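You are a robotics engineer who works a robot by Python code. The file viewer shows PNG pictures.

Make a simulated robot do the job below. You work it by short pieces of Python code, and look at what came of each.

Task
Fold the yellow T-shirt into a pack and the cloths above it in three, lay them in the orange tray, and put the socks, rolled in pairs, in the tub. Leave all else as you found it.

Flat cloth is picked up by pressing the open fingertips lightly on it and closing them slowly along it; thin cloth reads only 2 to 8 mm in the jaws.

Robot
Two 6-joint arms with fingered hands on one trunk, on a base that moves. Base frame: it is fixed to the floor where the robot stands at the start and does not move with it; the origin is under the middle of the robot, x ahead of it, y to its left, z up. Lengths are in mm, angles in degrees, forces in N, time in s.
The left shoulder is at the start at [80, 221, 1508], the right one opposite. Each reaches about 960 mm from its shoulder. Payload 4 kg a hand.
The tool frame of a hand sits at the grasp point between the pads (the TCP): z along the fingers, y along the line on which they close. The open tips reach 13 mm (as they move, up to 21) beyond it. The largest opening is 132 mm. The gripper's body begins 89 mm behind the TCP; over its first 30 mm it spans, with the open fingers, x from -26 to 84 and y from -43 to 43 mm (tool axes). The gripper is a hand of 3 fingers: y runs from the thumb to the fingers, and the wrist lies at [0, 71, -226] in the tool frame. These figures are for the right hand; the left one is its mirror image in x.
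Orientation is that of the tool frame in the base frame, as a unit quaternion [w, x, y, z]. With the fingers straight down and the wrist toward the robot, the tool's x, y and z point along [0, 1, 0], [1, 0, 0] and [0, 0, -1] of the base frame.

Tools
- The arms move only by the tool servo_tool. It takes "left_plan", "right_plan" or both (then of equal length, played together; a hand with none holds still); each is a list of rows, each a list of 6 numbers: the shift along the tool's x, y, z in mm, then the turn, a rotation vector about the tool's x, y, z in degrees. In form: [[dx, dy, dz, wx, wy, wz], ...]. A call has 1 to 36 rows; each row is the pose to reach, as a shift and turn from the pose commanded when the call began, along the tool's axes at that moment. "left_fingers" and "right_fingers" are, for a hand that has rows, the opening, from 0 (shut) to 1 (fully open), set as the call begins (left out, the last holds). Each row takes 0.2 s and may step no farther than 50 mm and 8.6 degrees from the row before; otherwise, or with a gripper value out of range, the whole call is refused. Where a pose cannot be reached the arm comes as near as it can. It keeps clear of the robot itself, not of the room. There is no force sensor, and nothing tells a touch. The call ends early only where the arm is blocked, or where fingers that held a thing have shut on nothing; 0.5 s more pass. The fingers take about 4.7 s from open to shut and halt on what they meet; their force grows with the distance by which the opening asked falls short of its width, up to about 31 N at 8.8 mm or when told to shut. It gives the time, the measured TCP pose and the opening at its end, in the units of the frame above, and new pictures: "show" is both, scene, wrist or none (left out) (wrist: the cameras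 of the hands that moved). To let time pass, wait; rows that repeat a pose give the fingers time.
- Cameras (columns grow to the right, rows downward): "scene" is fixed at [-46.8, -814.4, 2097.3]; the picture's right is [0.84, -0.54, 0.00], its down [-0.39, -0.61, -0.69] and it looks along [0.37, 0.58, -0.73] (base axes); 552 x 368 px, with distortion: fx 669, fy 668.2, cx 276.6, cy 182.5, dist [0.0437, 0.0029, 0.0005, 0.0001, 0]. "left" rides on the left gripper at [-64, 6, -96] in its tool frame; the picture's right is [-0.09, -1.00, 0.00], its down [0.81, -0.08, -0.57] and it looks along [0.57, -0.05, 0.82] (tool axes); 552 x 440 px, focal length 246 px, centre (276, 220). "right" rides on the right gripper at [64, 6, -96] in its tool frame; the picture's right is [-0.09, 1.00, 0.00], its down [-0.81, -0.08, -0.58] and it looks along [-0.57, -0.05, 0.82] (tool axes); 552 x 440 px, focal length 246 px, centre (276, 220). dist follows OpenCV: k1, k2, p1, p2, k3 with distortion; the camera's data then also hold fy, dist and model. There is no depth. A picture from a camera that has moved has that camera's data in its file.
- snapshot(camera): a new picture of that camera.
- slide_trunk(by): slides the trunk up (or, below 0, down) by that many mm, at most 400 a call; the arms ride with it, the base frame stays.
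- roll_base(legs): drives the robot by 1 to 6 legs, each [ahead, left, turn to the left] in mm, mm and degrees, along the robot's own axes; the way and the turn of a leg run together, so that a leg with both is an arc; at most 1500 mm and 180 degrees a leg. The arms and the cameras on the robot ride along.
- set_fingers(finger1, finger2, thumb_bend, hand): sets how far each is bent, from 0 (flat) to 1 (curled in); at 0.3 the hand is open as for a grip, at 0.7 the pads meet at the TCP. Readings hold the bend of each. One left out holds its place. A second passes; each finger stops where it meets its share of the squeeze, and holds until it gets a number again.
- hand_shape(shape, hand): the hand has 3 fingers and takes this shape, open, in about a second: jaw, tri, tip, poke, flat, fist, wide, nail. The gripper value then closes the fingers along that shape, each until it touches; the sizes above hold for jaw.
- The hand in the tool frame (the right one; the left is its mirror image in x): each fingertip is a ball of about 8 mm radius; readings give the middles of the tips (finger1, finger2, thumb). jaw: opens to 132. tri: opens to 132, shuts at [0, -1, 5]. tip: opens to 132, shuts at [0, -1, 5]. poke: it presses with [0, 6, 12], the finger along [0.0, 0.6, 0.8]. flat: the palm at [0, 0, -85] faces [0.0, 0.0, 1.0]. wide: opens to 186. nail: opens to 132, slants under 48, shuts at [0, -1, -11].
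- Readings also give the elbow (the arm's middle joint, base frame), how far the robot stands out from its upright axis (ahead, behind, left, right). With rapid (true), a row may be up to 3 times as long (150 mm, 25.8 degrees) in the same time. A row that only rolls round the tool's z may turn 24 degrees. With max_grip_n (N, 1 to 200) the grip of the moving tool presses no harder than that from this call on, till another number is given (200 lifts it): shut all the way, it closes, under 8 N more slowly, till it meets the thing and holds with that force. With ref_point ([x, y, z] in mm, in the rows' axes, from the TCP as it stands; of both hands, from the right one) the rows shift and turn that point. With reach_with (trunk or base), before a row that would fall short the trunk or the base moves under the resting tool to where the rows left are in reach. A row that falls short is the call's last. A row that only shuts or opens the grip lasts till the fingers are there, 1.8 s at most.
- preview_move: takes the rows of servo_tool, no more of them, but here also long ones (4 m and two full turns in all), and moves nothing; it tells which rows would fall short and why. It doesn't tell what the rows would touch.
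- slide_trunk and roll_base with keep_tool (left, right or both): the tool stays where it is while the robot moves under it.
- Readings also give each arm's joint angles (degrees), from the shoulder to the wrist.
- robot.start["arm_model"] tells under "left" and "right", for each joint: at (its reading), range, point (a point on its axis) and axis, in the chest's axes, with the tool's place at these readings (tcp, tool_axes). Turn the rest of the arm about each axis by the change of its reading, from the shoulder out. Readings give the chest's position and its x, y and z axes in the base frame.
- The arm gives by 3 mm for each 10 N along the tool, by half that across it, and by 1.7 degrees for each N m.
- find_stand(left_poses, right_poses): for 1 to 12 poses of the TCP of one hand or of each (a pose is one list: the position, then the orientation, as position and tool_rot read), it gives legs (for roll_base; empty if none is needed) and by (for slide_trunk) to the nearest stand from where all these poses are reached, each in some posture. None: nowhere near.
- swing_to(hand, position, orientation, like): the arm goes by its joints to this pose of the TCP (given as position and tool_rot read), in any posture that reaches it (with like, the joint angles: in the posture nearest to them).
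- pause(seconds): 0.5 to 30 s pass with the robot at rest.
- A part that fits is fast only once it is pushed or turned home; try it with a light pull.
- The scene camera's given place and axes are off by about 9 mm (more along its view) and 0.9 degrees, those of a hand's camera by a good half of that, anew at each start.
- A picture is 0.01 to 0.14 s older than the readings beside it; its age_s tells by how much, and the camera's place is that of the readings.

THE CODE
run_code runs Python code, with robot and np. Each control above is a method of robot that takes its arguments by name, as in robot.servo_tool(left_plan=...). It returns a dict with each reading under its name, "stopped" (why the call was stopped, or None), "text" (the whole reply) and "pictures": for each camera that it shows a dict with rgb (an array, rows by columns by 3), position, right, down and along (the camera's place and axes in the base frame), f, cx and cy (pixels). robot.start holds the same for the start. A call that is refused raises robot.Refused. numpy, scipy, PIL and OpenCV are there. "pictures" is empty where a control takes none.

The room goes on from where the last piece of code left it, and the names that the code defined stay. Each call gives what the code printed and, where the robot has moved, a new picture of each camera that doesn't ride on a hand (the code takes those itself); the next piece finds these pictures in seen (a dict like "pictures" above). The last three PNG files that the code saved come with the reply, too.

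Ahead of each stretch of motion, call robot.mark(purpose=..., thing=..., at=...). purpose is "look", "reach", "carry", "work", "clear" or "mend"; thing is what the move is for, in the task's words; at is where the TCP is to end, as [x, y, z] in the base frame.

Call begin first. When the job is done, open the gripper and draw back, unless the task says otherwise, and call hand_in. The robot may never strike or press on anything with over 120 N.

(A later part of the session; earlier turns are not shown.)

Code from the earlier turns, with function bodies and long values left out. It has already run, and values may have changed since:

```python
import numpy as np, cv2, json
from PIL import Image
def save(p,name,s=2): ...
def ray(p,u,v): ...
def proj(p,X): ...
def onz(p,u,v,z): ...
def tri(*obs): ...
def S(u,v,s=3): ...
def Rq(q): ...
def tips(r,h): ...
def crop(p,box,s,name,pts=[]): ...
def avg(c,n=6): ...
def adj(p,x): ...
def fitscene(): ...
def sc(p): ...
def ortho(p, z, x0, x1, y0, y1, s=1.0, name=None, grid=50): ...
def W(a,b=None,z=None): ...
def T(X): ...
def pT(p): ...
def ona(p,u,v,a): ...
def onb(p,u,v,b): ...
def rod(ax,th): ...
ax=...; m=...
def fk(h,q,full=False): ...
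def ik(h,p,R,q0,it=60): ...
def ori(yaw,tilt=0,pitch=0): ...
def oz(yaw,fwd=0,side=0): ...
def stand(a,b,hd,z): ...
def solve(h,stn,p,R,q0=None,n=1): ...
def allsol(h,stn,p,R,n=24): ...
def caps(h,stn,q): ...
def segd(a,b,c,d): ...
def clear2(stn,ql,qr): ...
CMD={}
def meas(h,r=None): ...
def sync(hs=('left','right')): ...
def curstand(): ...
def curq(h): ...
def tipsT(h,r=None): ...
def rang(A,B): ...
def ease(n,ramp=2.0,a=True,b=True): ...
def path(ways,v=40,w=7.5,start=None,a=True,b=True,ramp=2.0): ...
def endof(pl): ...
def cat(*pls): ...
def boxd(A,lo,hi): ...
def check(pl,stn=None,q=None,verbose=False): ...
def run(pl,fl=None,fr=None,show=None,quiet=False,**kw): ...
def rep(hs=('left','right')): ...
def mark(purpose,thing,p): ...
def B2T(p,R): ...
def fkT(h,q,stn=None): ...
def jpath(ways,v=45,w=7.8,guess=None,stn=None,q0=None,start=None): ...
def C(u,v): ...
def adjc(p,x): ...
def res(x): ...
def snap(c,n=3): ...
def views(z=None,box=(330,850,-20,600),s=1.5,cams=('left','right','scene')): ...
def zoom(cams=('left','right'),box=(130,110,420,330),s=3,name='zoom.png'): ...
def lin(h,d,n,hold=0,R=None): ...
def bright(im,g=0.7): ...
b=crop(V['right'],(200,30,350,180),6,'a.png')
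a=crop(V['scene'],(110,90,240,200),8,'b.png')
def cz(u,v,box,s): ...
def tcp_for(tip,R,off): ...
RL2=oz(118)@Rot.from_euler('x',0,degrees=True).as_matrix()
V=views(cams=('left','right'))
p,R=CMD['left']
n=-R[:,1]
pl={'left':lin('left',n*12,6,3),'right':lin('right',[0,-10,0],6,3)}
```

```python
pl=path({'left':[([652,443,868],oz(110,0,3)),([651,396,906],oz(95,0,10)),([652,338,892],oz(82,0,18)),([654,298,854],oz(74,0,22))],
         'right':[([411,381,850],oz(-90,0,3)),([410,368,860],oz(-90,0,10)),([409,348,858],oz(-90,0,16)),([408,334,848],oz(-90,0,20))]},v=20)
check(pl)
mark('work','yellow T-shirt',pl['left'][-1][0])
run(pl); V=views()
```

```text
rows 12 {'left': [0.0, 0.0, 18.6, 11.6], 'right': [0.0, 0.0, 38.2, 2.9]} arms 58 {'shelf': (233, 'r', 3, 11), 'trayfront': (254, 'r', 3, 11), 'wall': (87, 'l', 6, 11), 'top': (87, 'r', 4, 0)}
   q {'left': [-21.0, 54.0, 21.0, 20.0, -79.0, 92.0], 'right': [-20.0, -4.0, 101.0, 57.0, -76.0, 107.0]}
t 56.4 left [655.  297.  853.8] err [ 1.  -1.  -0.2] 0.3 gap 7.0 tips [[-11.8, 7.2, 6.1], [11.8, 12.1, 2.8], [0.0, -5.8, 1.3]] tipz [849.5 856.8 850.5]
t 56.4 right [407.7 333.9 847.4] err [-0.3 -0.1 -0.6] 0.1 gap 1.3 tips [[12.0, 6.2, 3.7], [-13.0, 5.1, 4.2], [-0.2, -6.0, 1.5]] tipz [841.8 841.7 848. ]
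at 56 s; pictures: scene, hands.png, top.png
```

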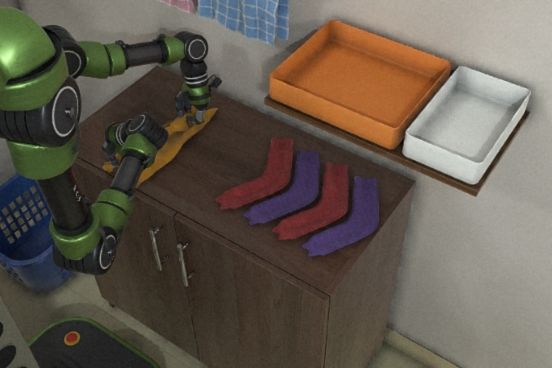

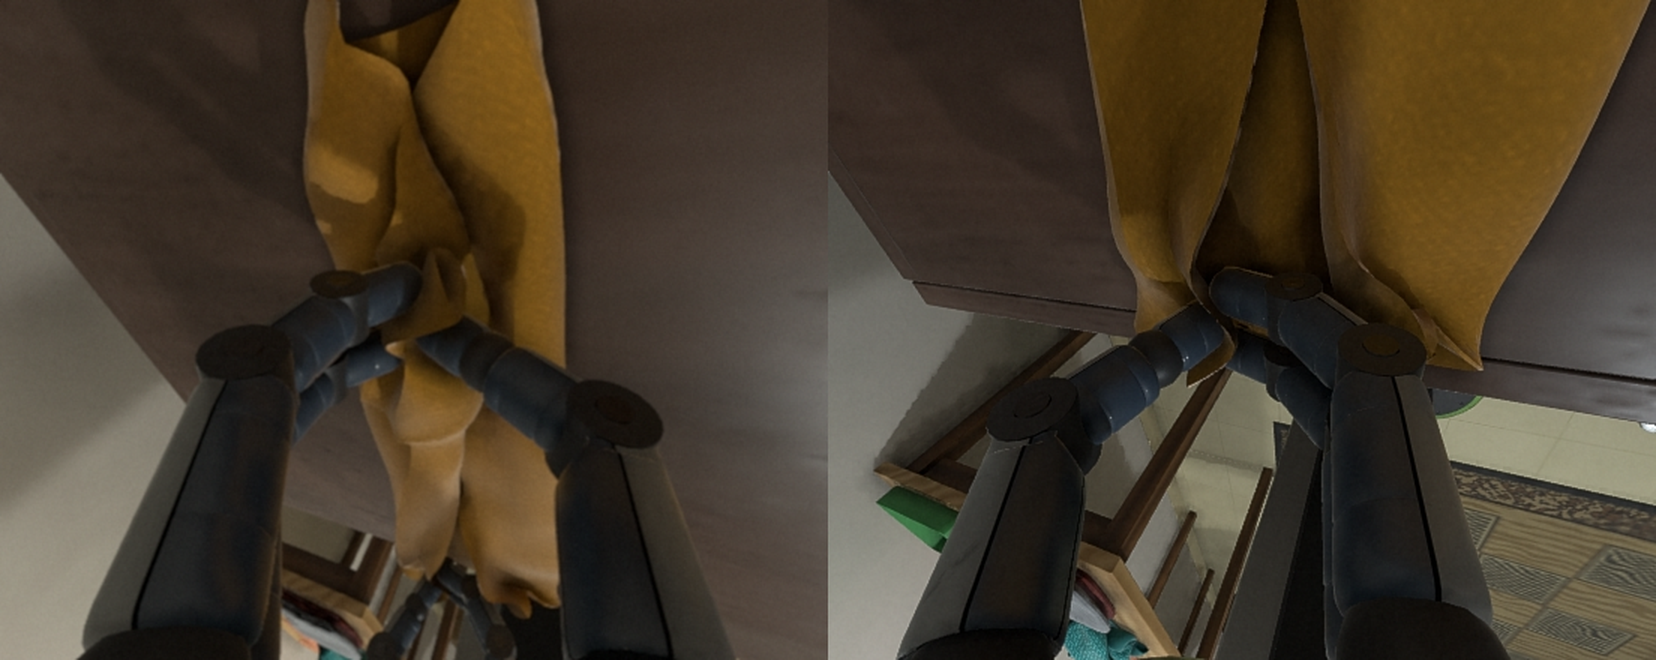

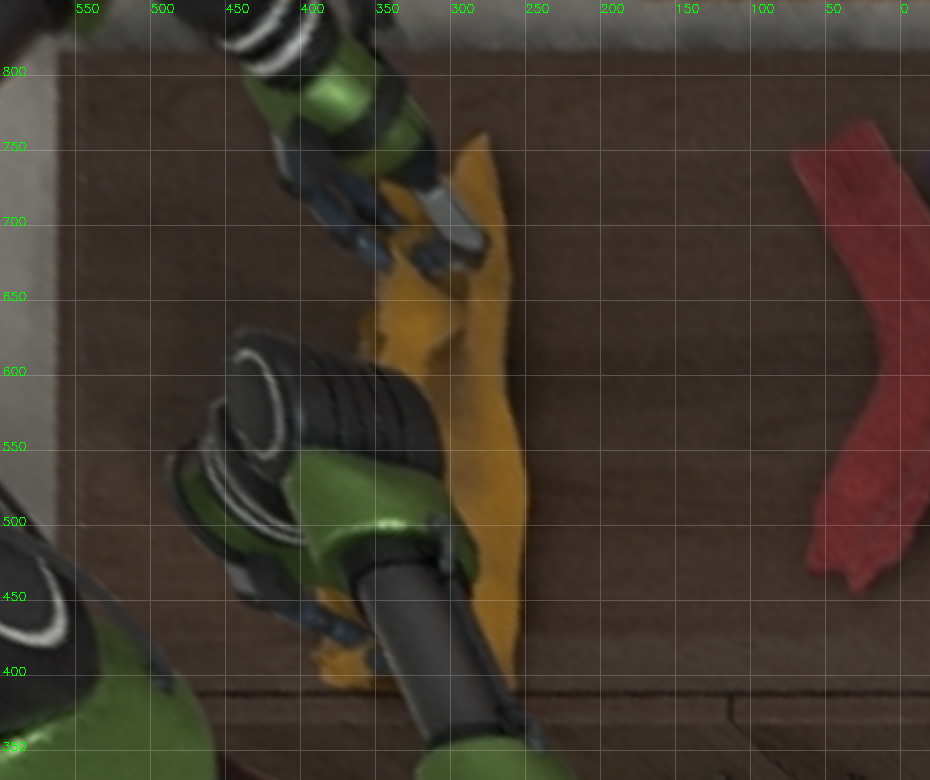

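```python
Image.fromarray(bright(np.hstack([ortho(V['left'],828,360,800,200,440,2.2),ortho(V['right'],828,360,800,200,440,2.2),ortho(V['scene'],828,360,800,200,440,2.2)]))).save('c.png')
Image.fromarray(bright(crop(V['left'],(170,0,420,400),3,'a.png'))).save('a.png')
```

```text
at 56 s; pictures: c.png, a.png
```

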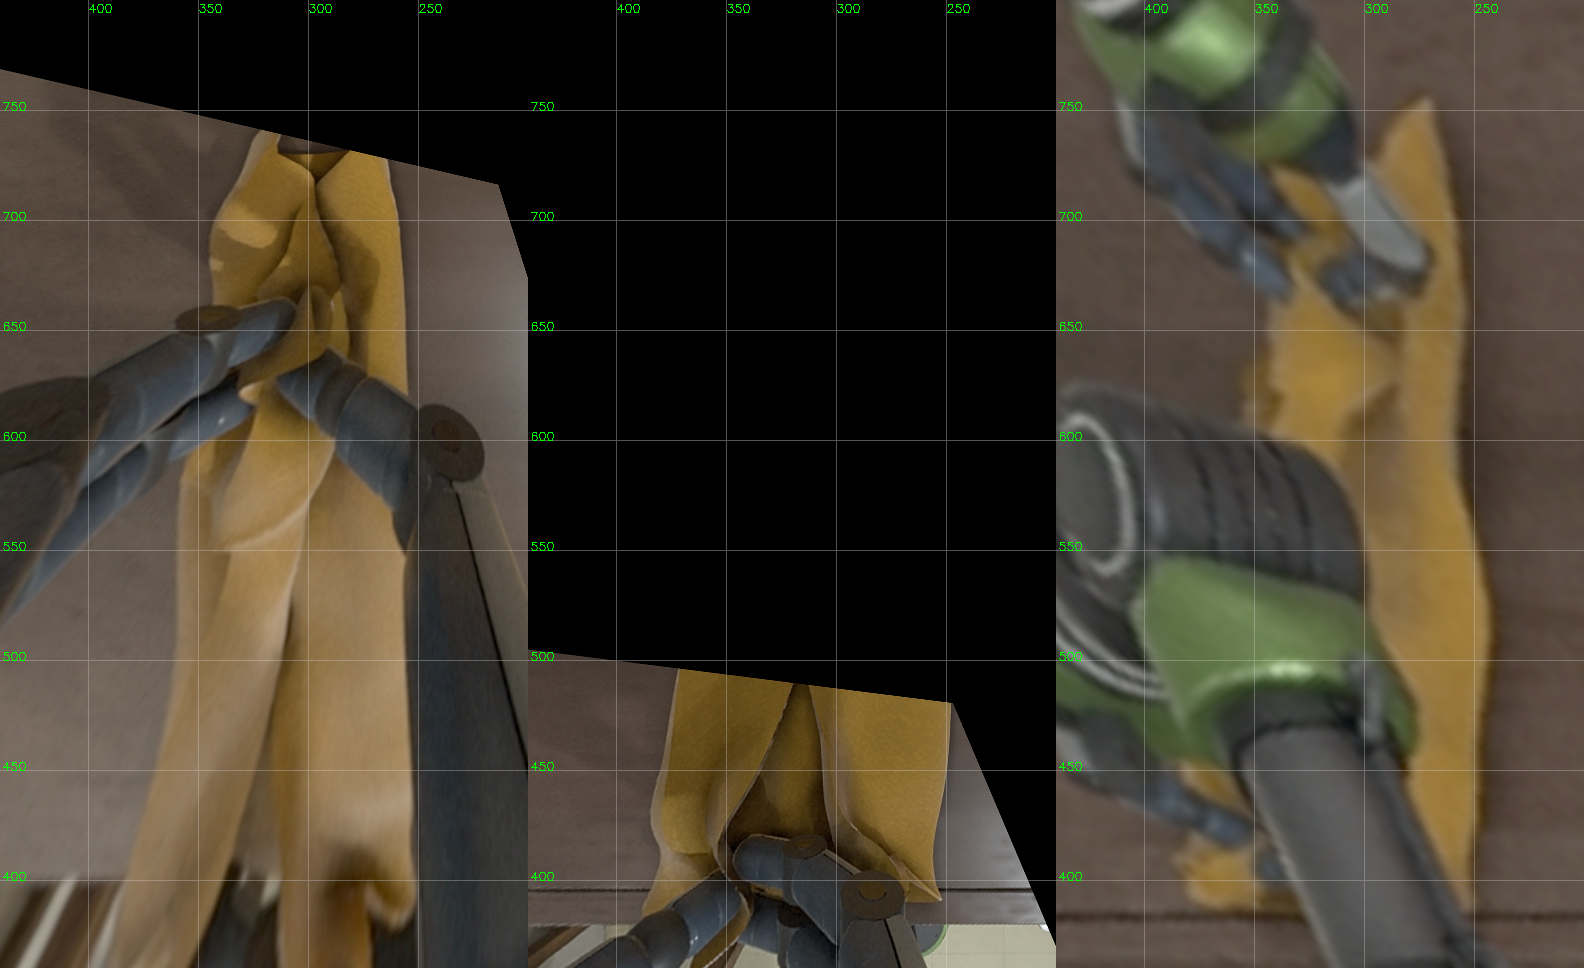

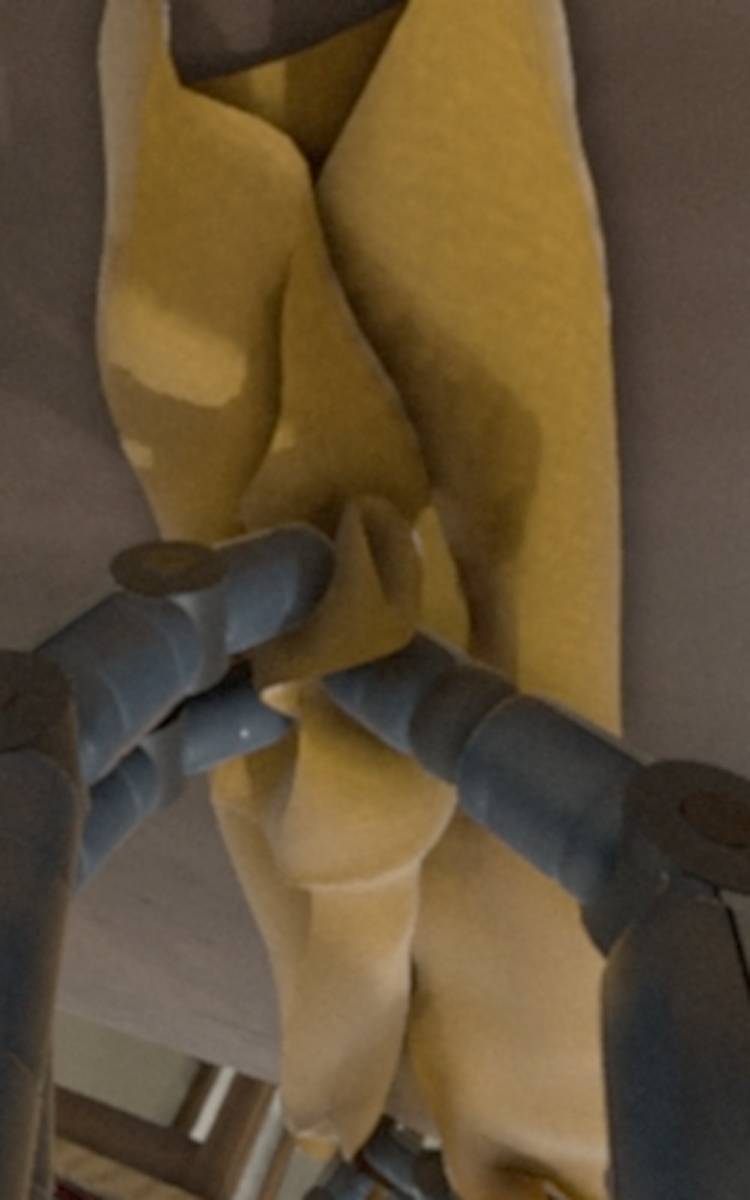

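```python
pl=path({'left':[([651,345,912],oz(84,0,12)),([644,435,948],oz(100,0,-5))],
         'right':[([409,350,862],oz(-90,0,12)),([411,384,868],oz(-90,0,0))]},v=22)
check(pl)
mark('mend','yellow T-shirt',pl['left'][-1][0])
run(pl); V=views()
```

```text
rows 10 {'left': [0.0, 0.0, 17.5, 11.5], 'right': [0.0, 0.0, 34.5, 3.0]} arms 58 {'shelf': (234, 'r', 3, 0), 'trayfront': (255, 'r', 3, 0), 'wall': (87, 'l', 6, 0), 'top': (94, 'r', 4, 0)}
   q {'left': [2.0, 30.0, 77.0, 45.0, -97.0, 108.0], 'right': [-36.0, 6.0, 99.0, 32.0, -80.0, 128.0]}
t 58.8 left [643.9 434.5 946.4] err [-0.1 -0.5 -1.6] 0.4 gap 6.7 tips [[-11.8, 7.2, 6.1], [11.9, 10.6, 2.0], [0.0, -5.8, 1.3]] tipz [939.6 943.7 945.6]
t 58.8 right [411.1 384.8 867.5] err [ 0.1  0.8 -0.5] 0.2 gap 1.0 tips [[11.4, 5.8, 2.6], [-13.0, 5.1, 4.2], [-0.2, -6.0, 1.5]] tipz [864.9 863.3 866. ]
at 59 s; pictures: scene, hands.png, top.png
```

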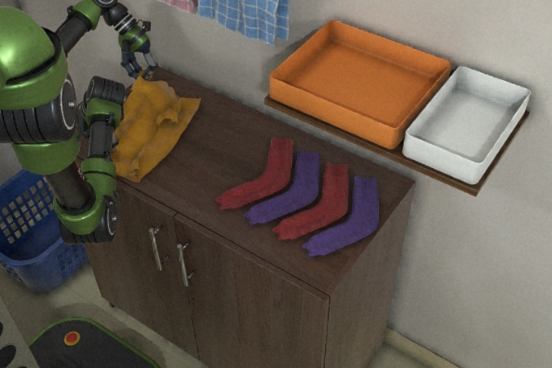

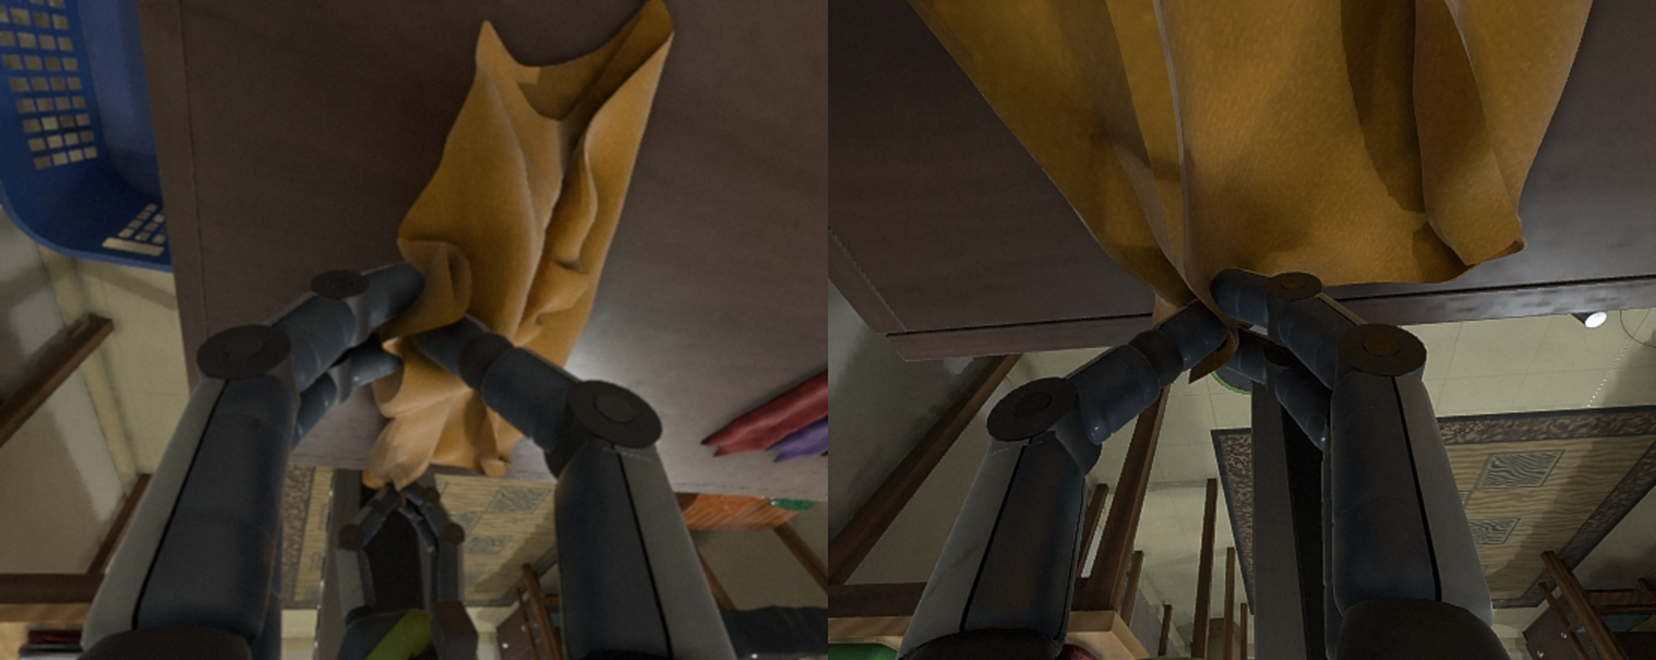

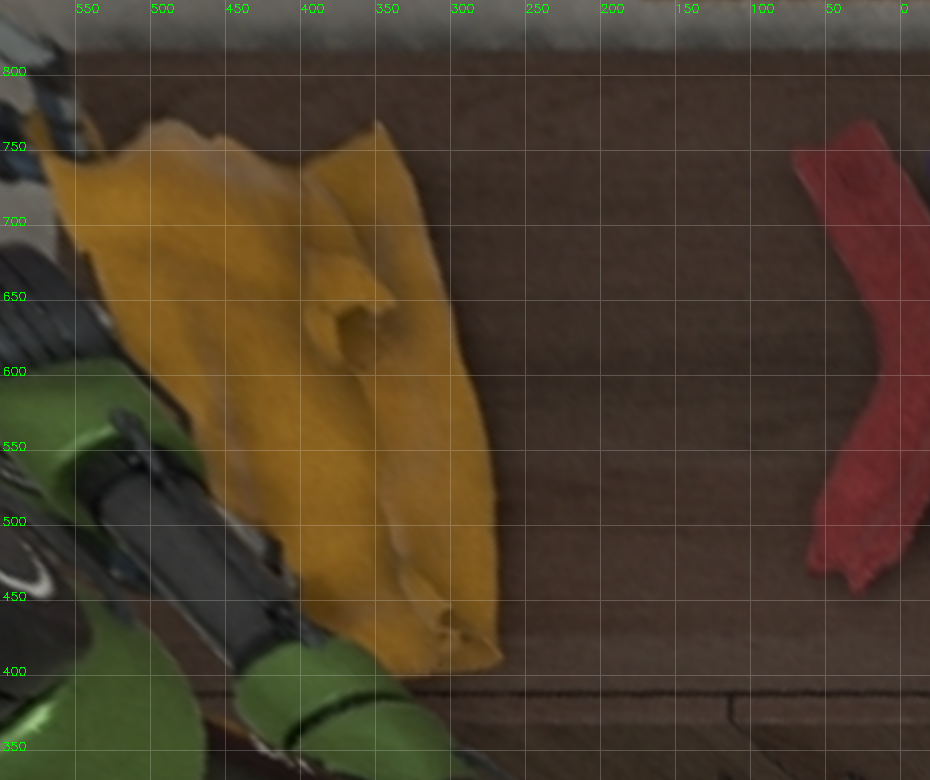

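```python
Image.fromarray(bright(crop(V['scene'],(100,60,220,190),8,'a.png'))).save('a.png')
pl=path({'left':[([638,462,912],oz(102,0,-5)),([640,448,893],oz(100,0,3)),([647,408,886],oz(94,0,12)),([654,372,860],oz(88,0,20))],
         'right':[([411,398,862],oz(-90,0,0)),([412,392,860],oz(-90,0,4)),([414,370,859],oz(-88,0,12)),([416,349,849],oz(-86,0,20))]},v=14)
check(pl)
mark('work','yellow T-shirt',pl['left'][-1][0])
run(pl); V=views()
```

```text
rows 13 {'left': [0.0, 0.0, 18.1, 5.4], 'right': [0.0, 0.0, 34.8, 3.6]} arms 53 {'shelf': (239, 'r', 3, 12), 'trayfront': (260, 'r', 3, 12), 'wall': (86, 'l', 6, 12), 'top': (92, 'r', 4, 12)}
   q {'left': [-14.0, 38.0, 53.0, 20.0, -87.0, 102.0], 'right': [-22.0, -1.0, 98.0, 57.0, -77.0, 104.0]}
t 62.0 left [654.4 371.4 859.4] err [ 0.4 -0.6 -0.6] 0.2 gap 6.4 tips [[-11.8, 7.2, 6.1], [11.9, 10.6, 2.0], [0.1, -5.4, 1.1]] tipz [856.  861.3 856.5]
t 62.0 right [415.9 349.2 848.8] err [-0.1  0.2 -0.2] 0.2 gap 1.3 tips [[11.6, 5.5, 4.1], [-13.0, 5.1, 4.2], [-0.2, -6.0, 1.5]] tipz [843.4 842.8 849.4]
at 62 s; pictures: scene, a.png, hands.png, top.png
```

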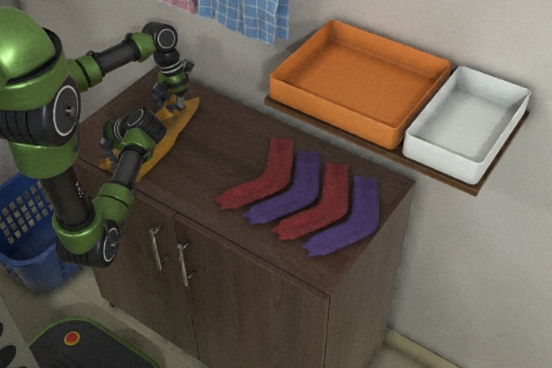

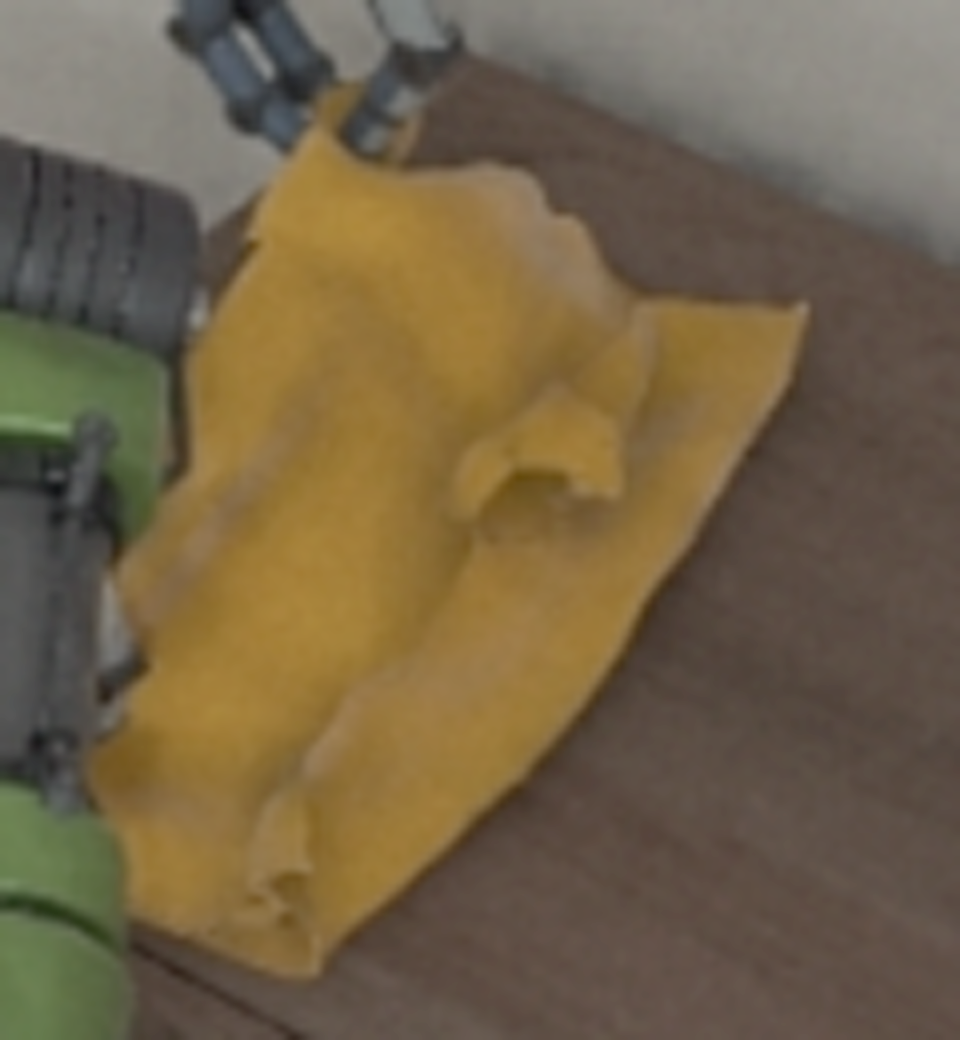

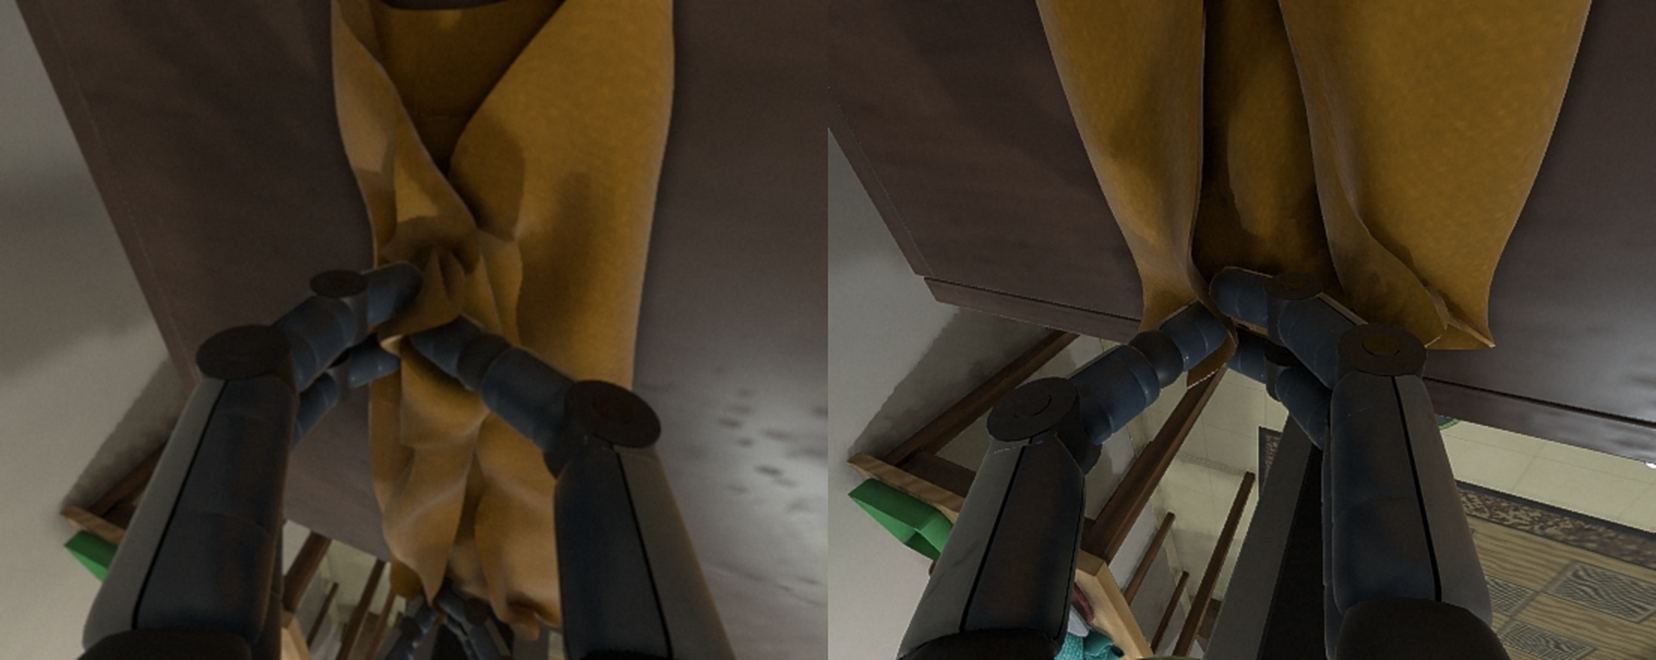

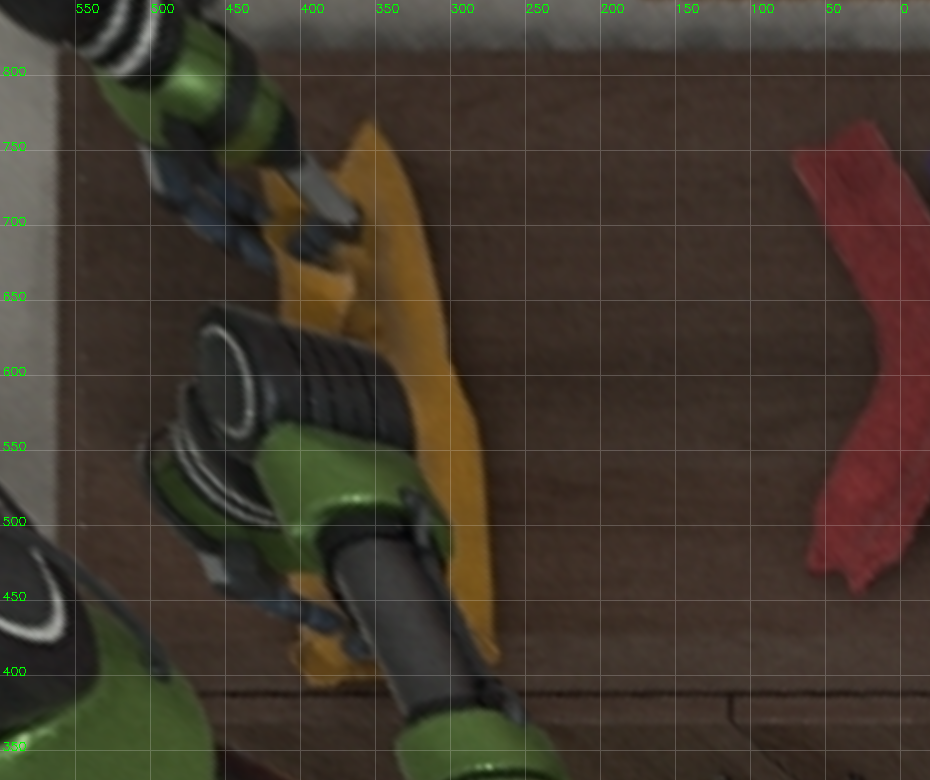

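```python
pl=path({'left':[([658,350,862],oz(86,0,22)),([662,330,856],oz(84,0,24))],
         'right':[([417,343,848],oz(-86,0,21)),([418,338,846],oz(-86,0,22))]},v=10)
mark('work','yellow T-shirt',pl['left'][-1][0])
run(pl); V=views()
Image.fromarray(bright(np.hstack([ortho(V['left'],828,360,800,230,470,2.2),ortho(V['right'],828,360,800,230,470,2.2),ortho(V['scene'],828,360,800,230,470,2.2)]))).save('c.png')
```

```text
t 63.6 left [662.7 329.2 855.3] err [ 0.7 -0.8 -0.7] 0.4 gap 6.4 tips [[-11.8, 7.2, 6.1], [11.9, 10.6, 2.0], [0.1, -5.4, 1.1]] tipz [852.1 858.2 852.1]
t 63.6 right [417.7 338.1 845.3] err [-0.3  0.1 -0.7] 0.4 gap 1.3 tips [[11.6, 5.5, 4.1], [-13.0, 5.1, 4.2], [-0.2, -6.0, 1.5]] tipz [839.7 839.2 846.2]
at 64 s; pictures: scene, hands.png, top.png, c.png
```

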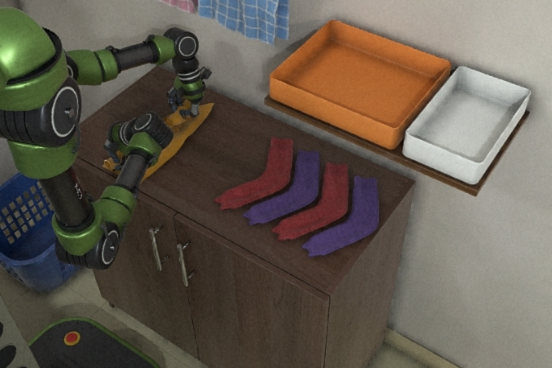

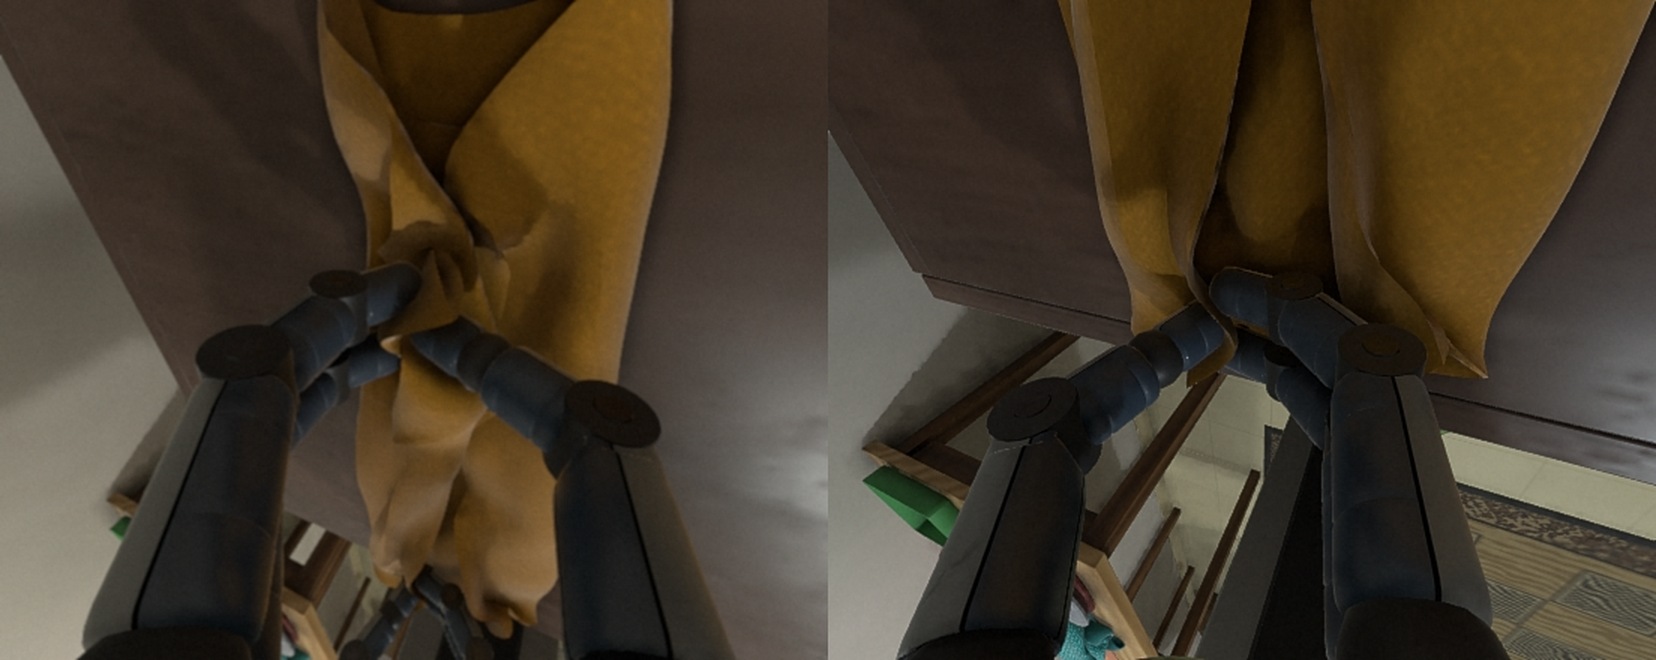

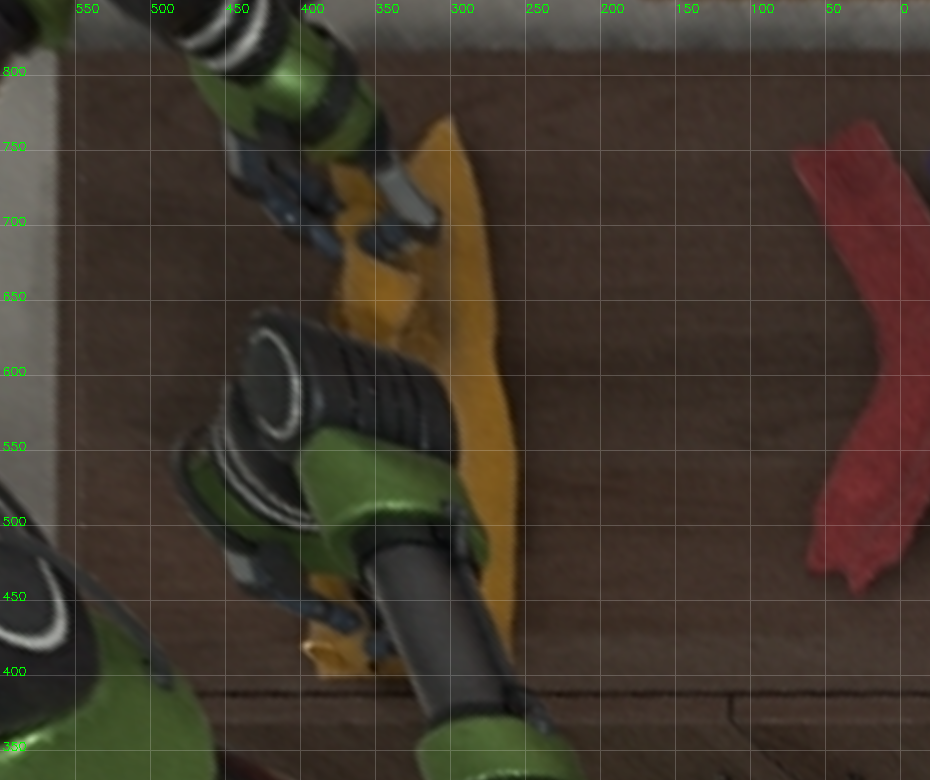

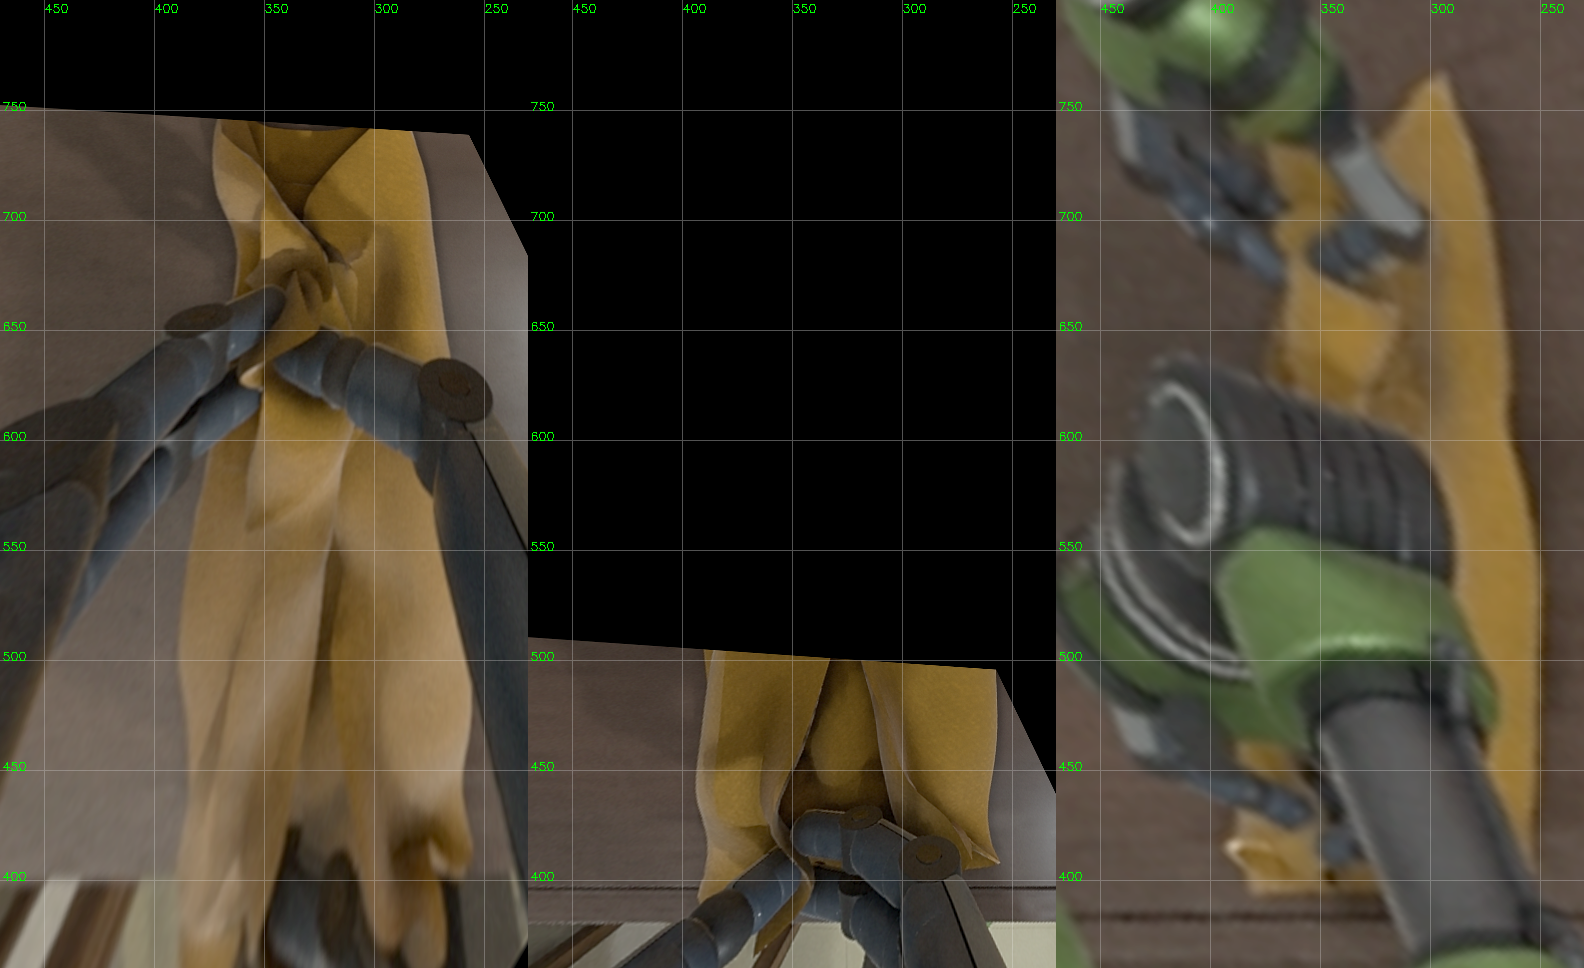

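```python
G=36/132
pl=path({'left':[([662,326,858],oz(84,0,20)),([662,318,868],oz(85,0,14))],
         'right':[([418,328,847],oz(-86,0,16)),([418,308,849],oz(-86,0,6))]},v=6,w=3,b=False)
pl2=path({'left':[([650,325,905],oz(88,6,6)),([590,400,985],oz(90,28))],
         'right':[([420,290,880],oz(-88,5,0)),([470,250,965],oz(-90,30))]},v=[22,36],start=endof(pl),a=False)
pl=cat(pl,pl2); check(pl)
mark('clear','yellow T-shirt',pl['left'][-1][0])
run(pl,fl=G,fr=G); V=views()
Image.fromarray(bright(np.hstack([ortho(V['left'],830,360,800,200,440,2.2),ortho(V['right'],830,360,800,200,440,2.2),ortho(V['scene'],830,360,800,200,440,2.2)]))).save('c.png')
```

```text
rows 12 {'left': [0.0, 0.0, 25.1, 13.7], 'right': [0.0, 0.0, 20.7, 5.7]} arms 59 {'shelf': (222, 'r', 3, 11), 'trayfront': (234, 'r', 3, 11), 'wall': (78, 'l', 6, 5), 'top': (89, 'r', 4, 0)}
   q {'left': [-5.0, 9.0, 111.0, 38.0, -89.0, 95.0], 'right': [-22.0, -8.0, 126.0, 27.0, -78.0, 105.0]}
t 66.7 left [590.8 399.6 984.4] err [ 0.8 -0.4 -0.6] 0.4 gap 34.2 tips [[-12.1, 26.1, 6.7], [12.1, 25.8, 6.0], [0.8, -27.0, 3.3]] tipz [984.1 973.3 981.2]
t 66.7 right [470.5 249.9 964. ] err [ 0.5 -0.1 -1. ] 0.1 gap 36.8 tips [[12.5, 26.3, 5.1], [-12.4, 25.7, 4.5], [-0.1, -26.6, 3.6]] tipz [965.8 953.9 960.8]
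at 67 s; pictures: scene, hands.png, top.png, c.png
```

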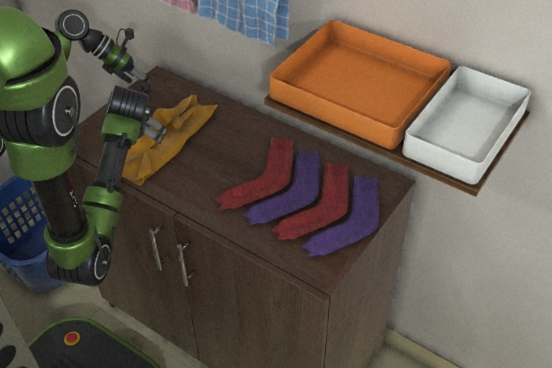

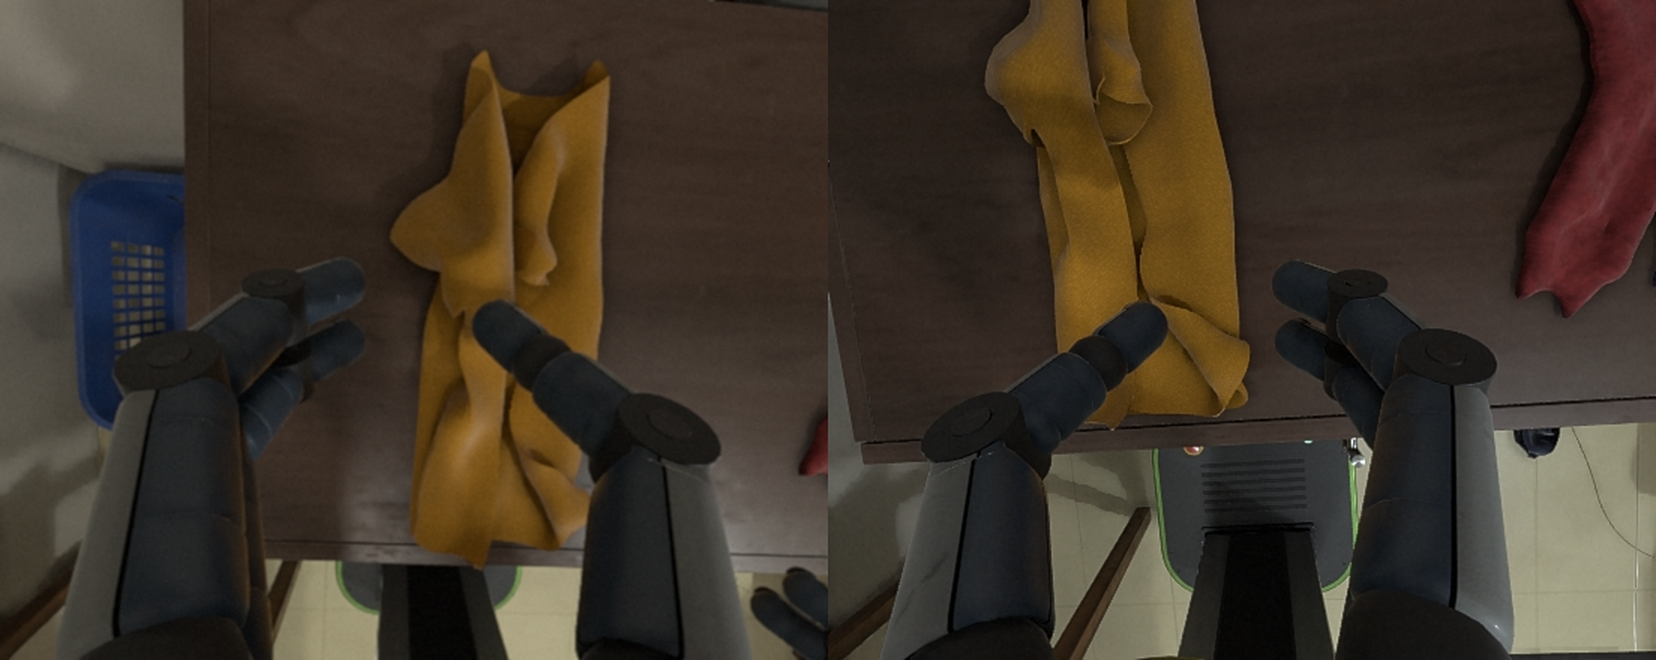

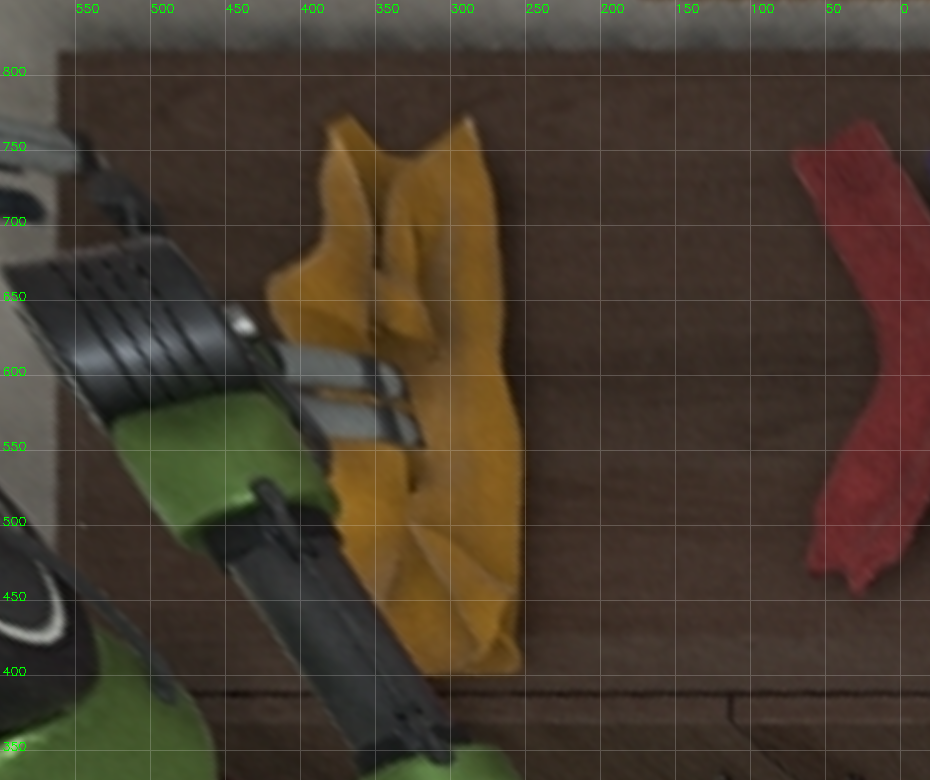

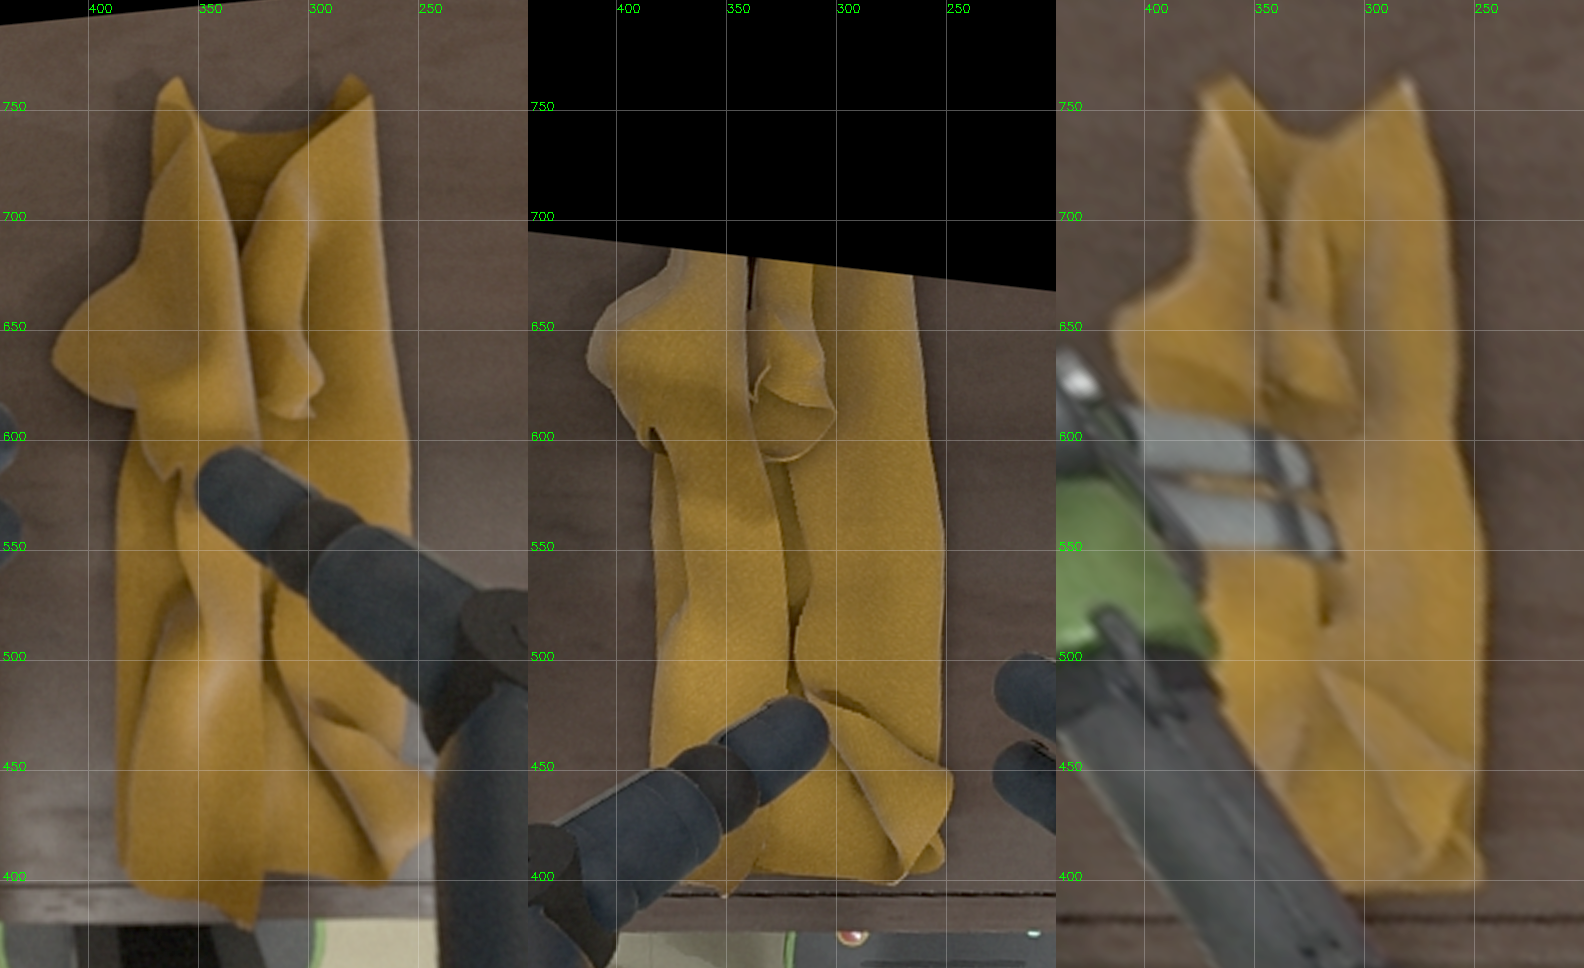

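```python
def sweep(ps,box,zs,s=1.0,win=11):
    best=None
    C=[]
    for z in zs:
        ims=[]
        for p in ps:
            im=ortho(p,z,*box,s,grid=0).astype('f4'); g=np.log(im.sum(2)+8); ims.append((g,im.sum(2)>0))
        c=0;n=0
        for i in range(len(ims)):
            for j in range(i+1,len(ims)):
                a,b=ims[i][0],ims[j][0]; f=lambda x:cv2.GaussianBlur(x,(0,0),win/3)
                ma,mb=f(a),f(b); va,vb=f(a*a)-ma*ma,f(b*b)-mb*mb
                ncc=(f(a*b)-ma*mb)/np.sqrt((va+1e-4)*(vb+1e-4)); m=ims[i][1]&ims[j][1]
                c=c+np.where(m,ncc,0)
        C.append(c)
    C=np.array(C); return np.array(zs)[C.argmax(0)],C.max(0)
import matplotlib; matplotlib.use('Agg'); import matplotlib.pyplot as plt
box=(380,780,220,440)
Z,Cc=sweep([V['left'],V['right']],box,np.arange(816,876,1.5),1.5,15)
fig,ax=plt.subplots(1,2,figsize=(13,11)); ext=[box[3],box[2],box[0],box[1]]
ax[0].imshow(bright(ortho(V['left'],835,*box,2,grid=0)),extent=ext); m=ax[1].imshow(np.where(Cc>.35,Z,np.nan),extent=ext,cmap='turbo'); plt.colorbar(m); plt.tight_layout(); plt.savefig('a.png'); plt.close()
a=crop(V['left'],(240,20,420,240),5,'b.png'); b=crop(V['right'],(80,0,260,220),5,'b.png'); Image.fromarray(bright(np.hstack([a,b]))).save('b.png')
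```

```text
Traceback (most recent call last):
  File "code35", line 18, in <module>
    import matplotlib; matplotlib.use('Agg'); import matplotlib.pyplot as plt
    ^^^^^^^^^^^^^^^^^
ModuleNotFoundError: No module named 'matplotlib'
at 67 s; pictures: none, as the robot has not moved
```

```python
def hmap(ps,box,zs,s=1.5,win=15,name='a.png',up=1.6,thr=.35):
    Z,Cc=sweep(ps,box,zs,s,win)
    col=cv2.applyColorMap(((Z-zs[0])/(zs[-1]-zs[0])*255).astype('uint8'),cv2.COLORMAP_TURBO)[:,:,::-1].copy(); col[Cc<thr]=0
    col=cv2.resize(col,None,fx=up,fy=up,interpolation=cv2.INTER_NEAREST)
    o=bright(ortho(ps[0],np.median(zs[:len(zs)//2]),*box,s*up)); o=cv2.resize(o,col.shape[1::-1])
    bar=cv2.applyColorMap(np.tile(np.linspace(255,0,col.shape[0]).astype('uint8')[:,None],(1,50)),cv2.COLORMAP_TURBO)[:,:,::-1].copy()
    for z in range(int(zs[0]//10+1)*10,int(zs[-1]),10): cv2.putText(bar,str(z),(2,int((zs[-1]-z)/(zs[-1]-zs[0])*col.shape[0])),0,.5,(0,0,0),2)
    Image.fromarray(np.hstack([o,col,bar])).save(name); return Z
Z=hmap([V['left'],V['right']],(380,780,220,440),np.arange(816,876,1.5))
a=crop(V['left'],(240,20,420,240),5,'b.png'); b=crop(V['right'],(80,0,260,220),5,'b.png'); Image.fromarray(bright(np.hstack([a,b]))).save('b.png')
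```

```text
at 67 s; pictures: a.png, b.png
```

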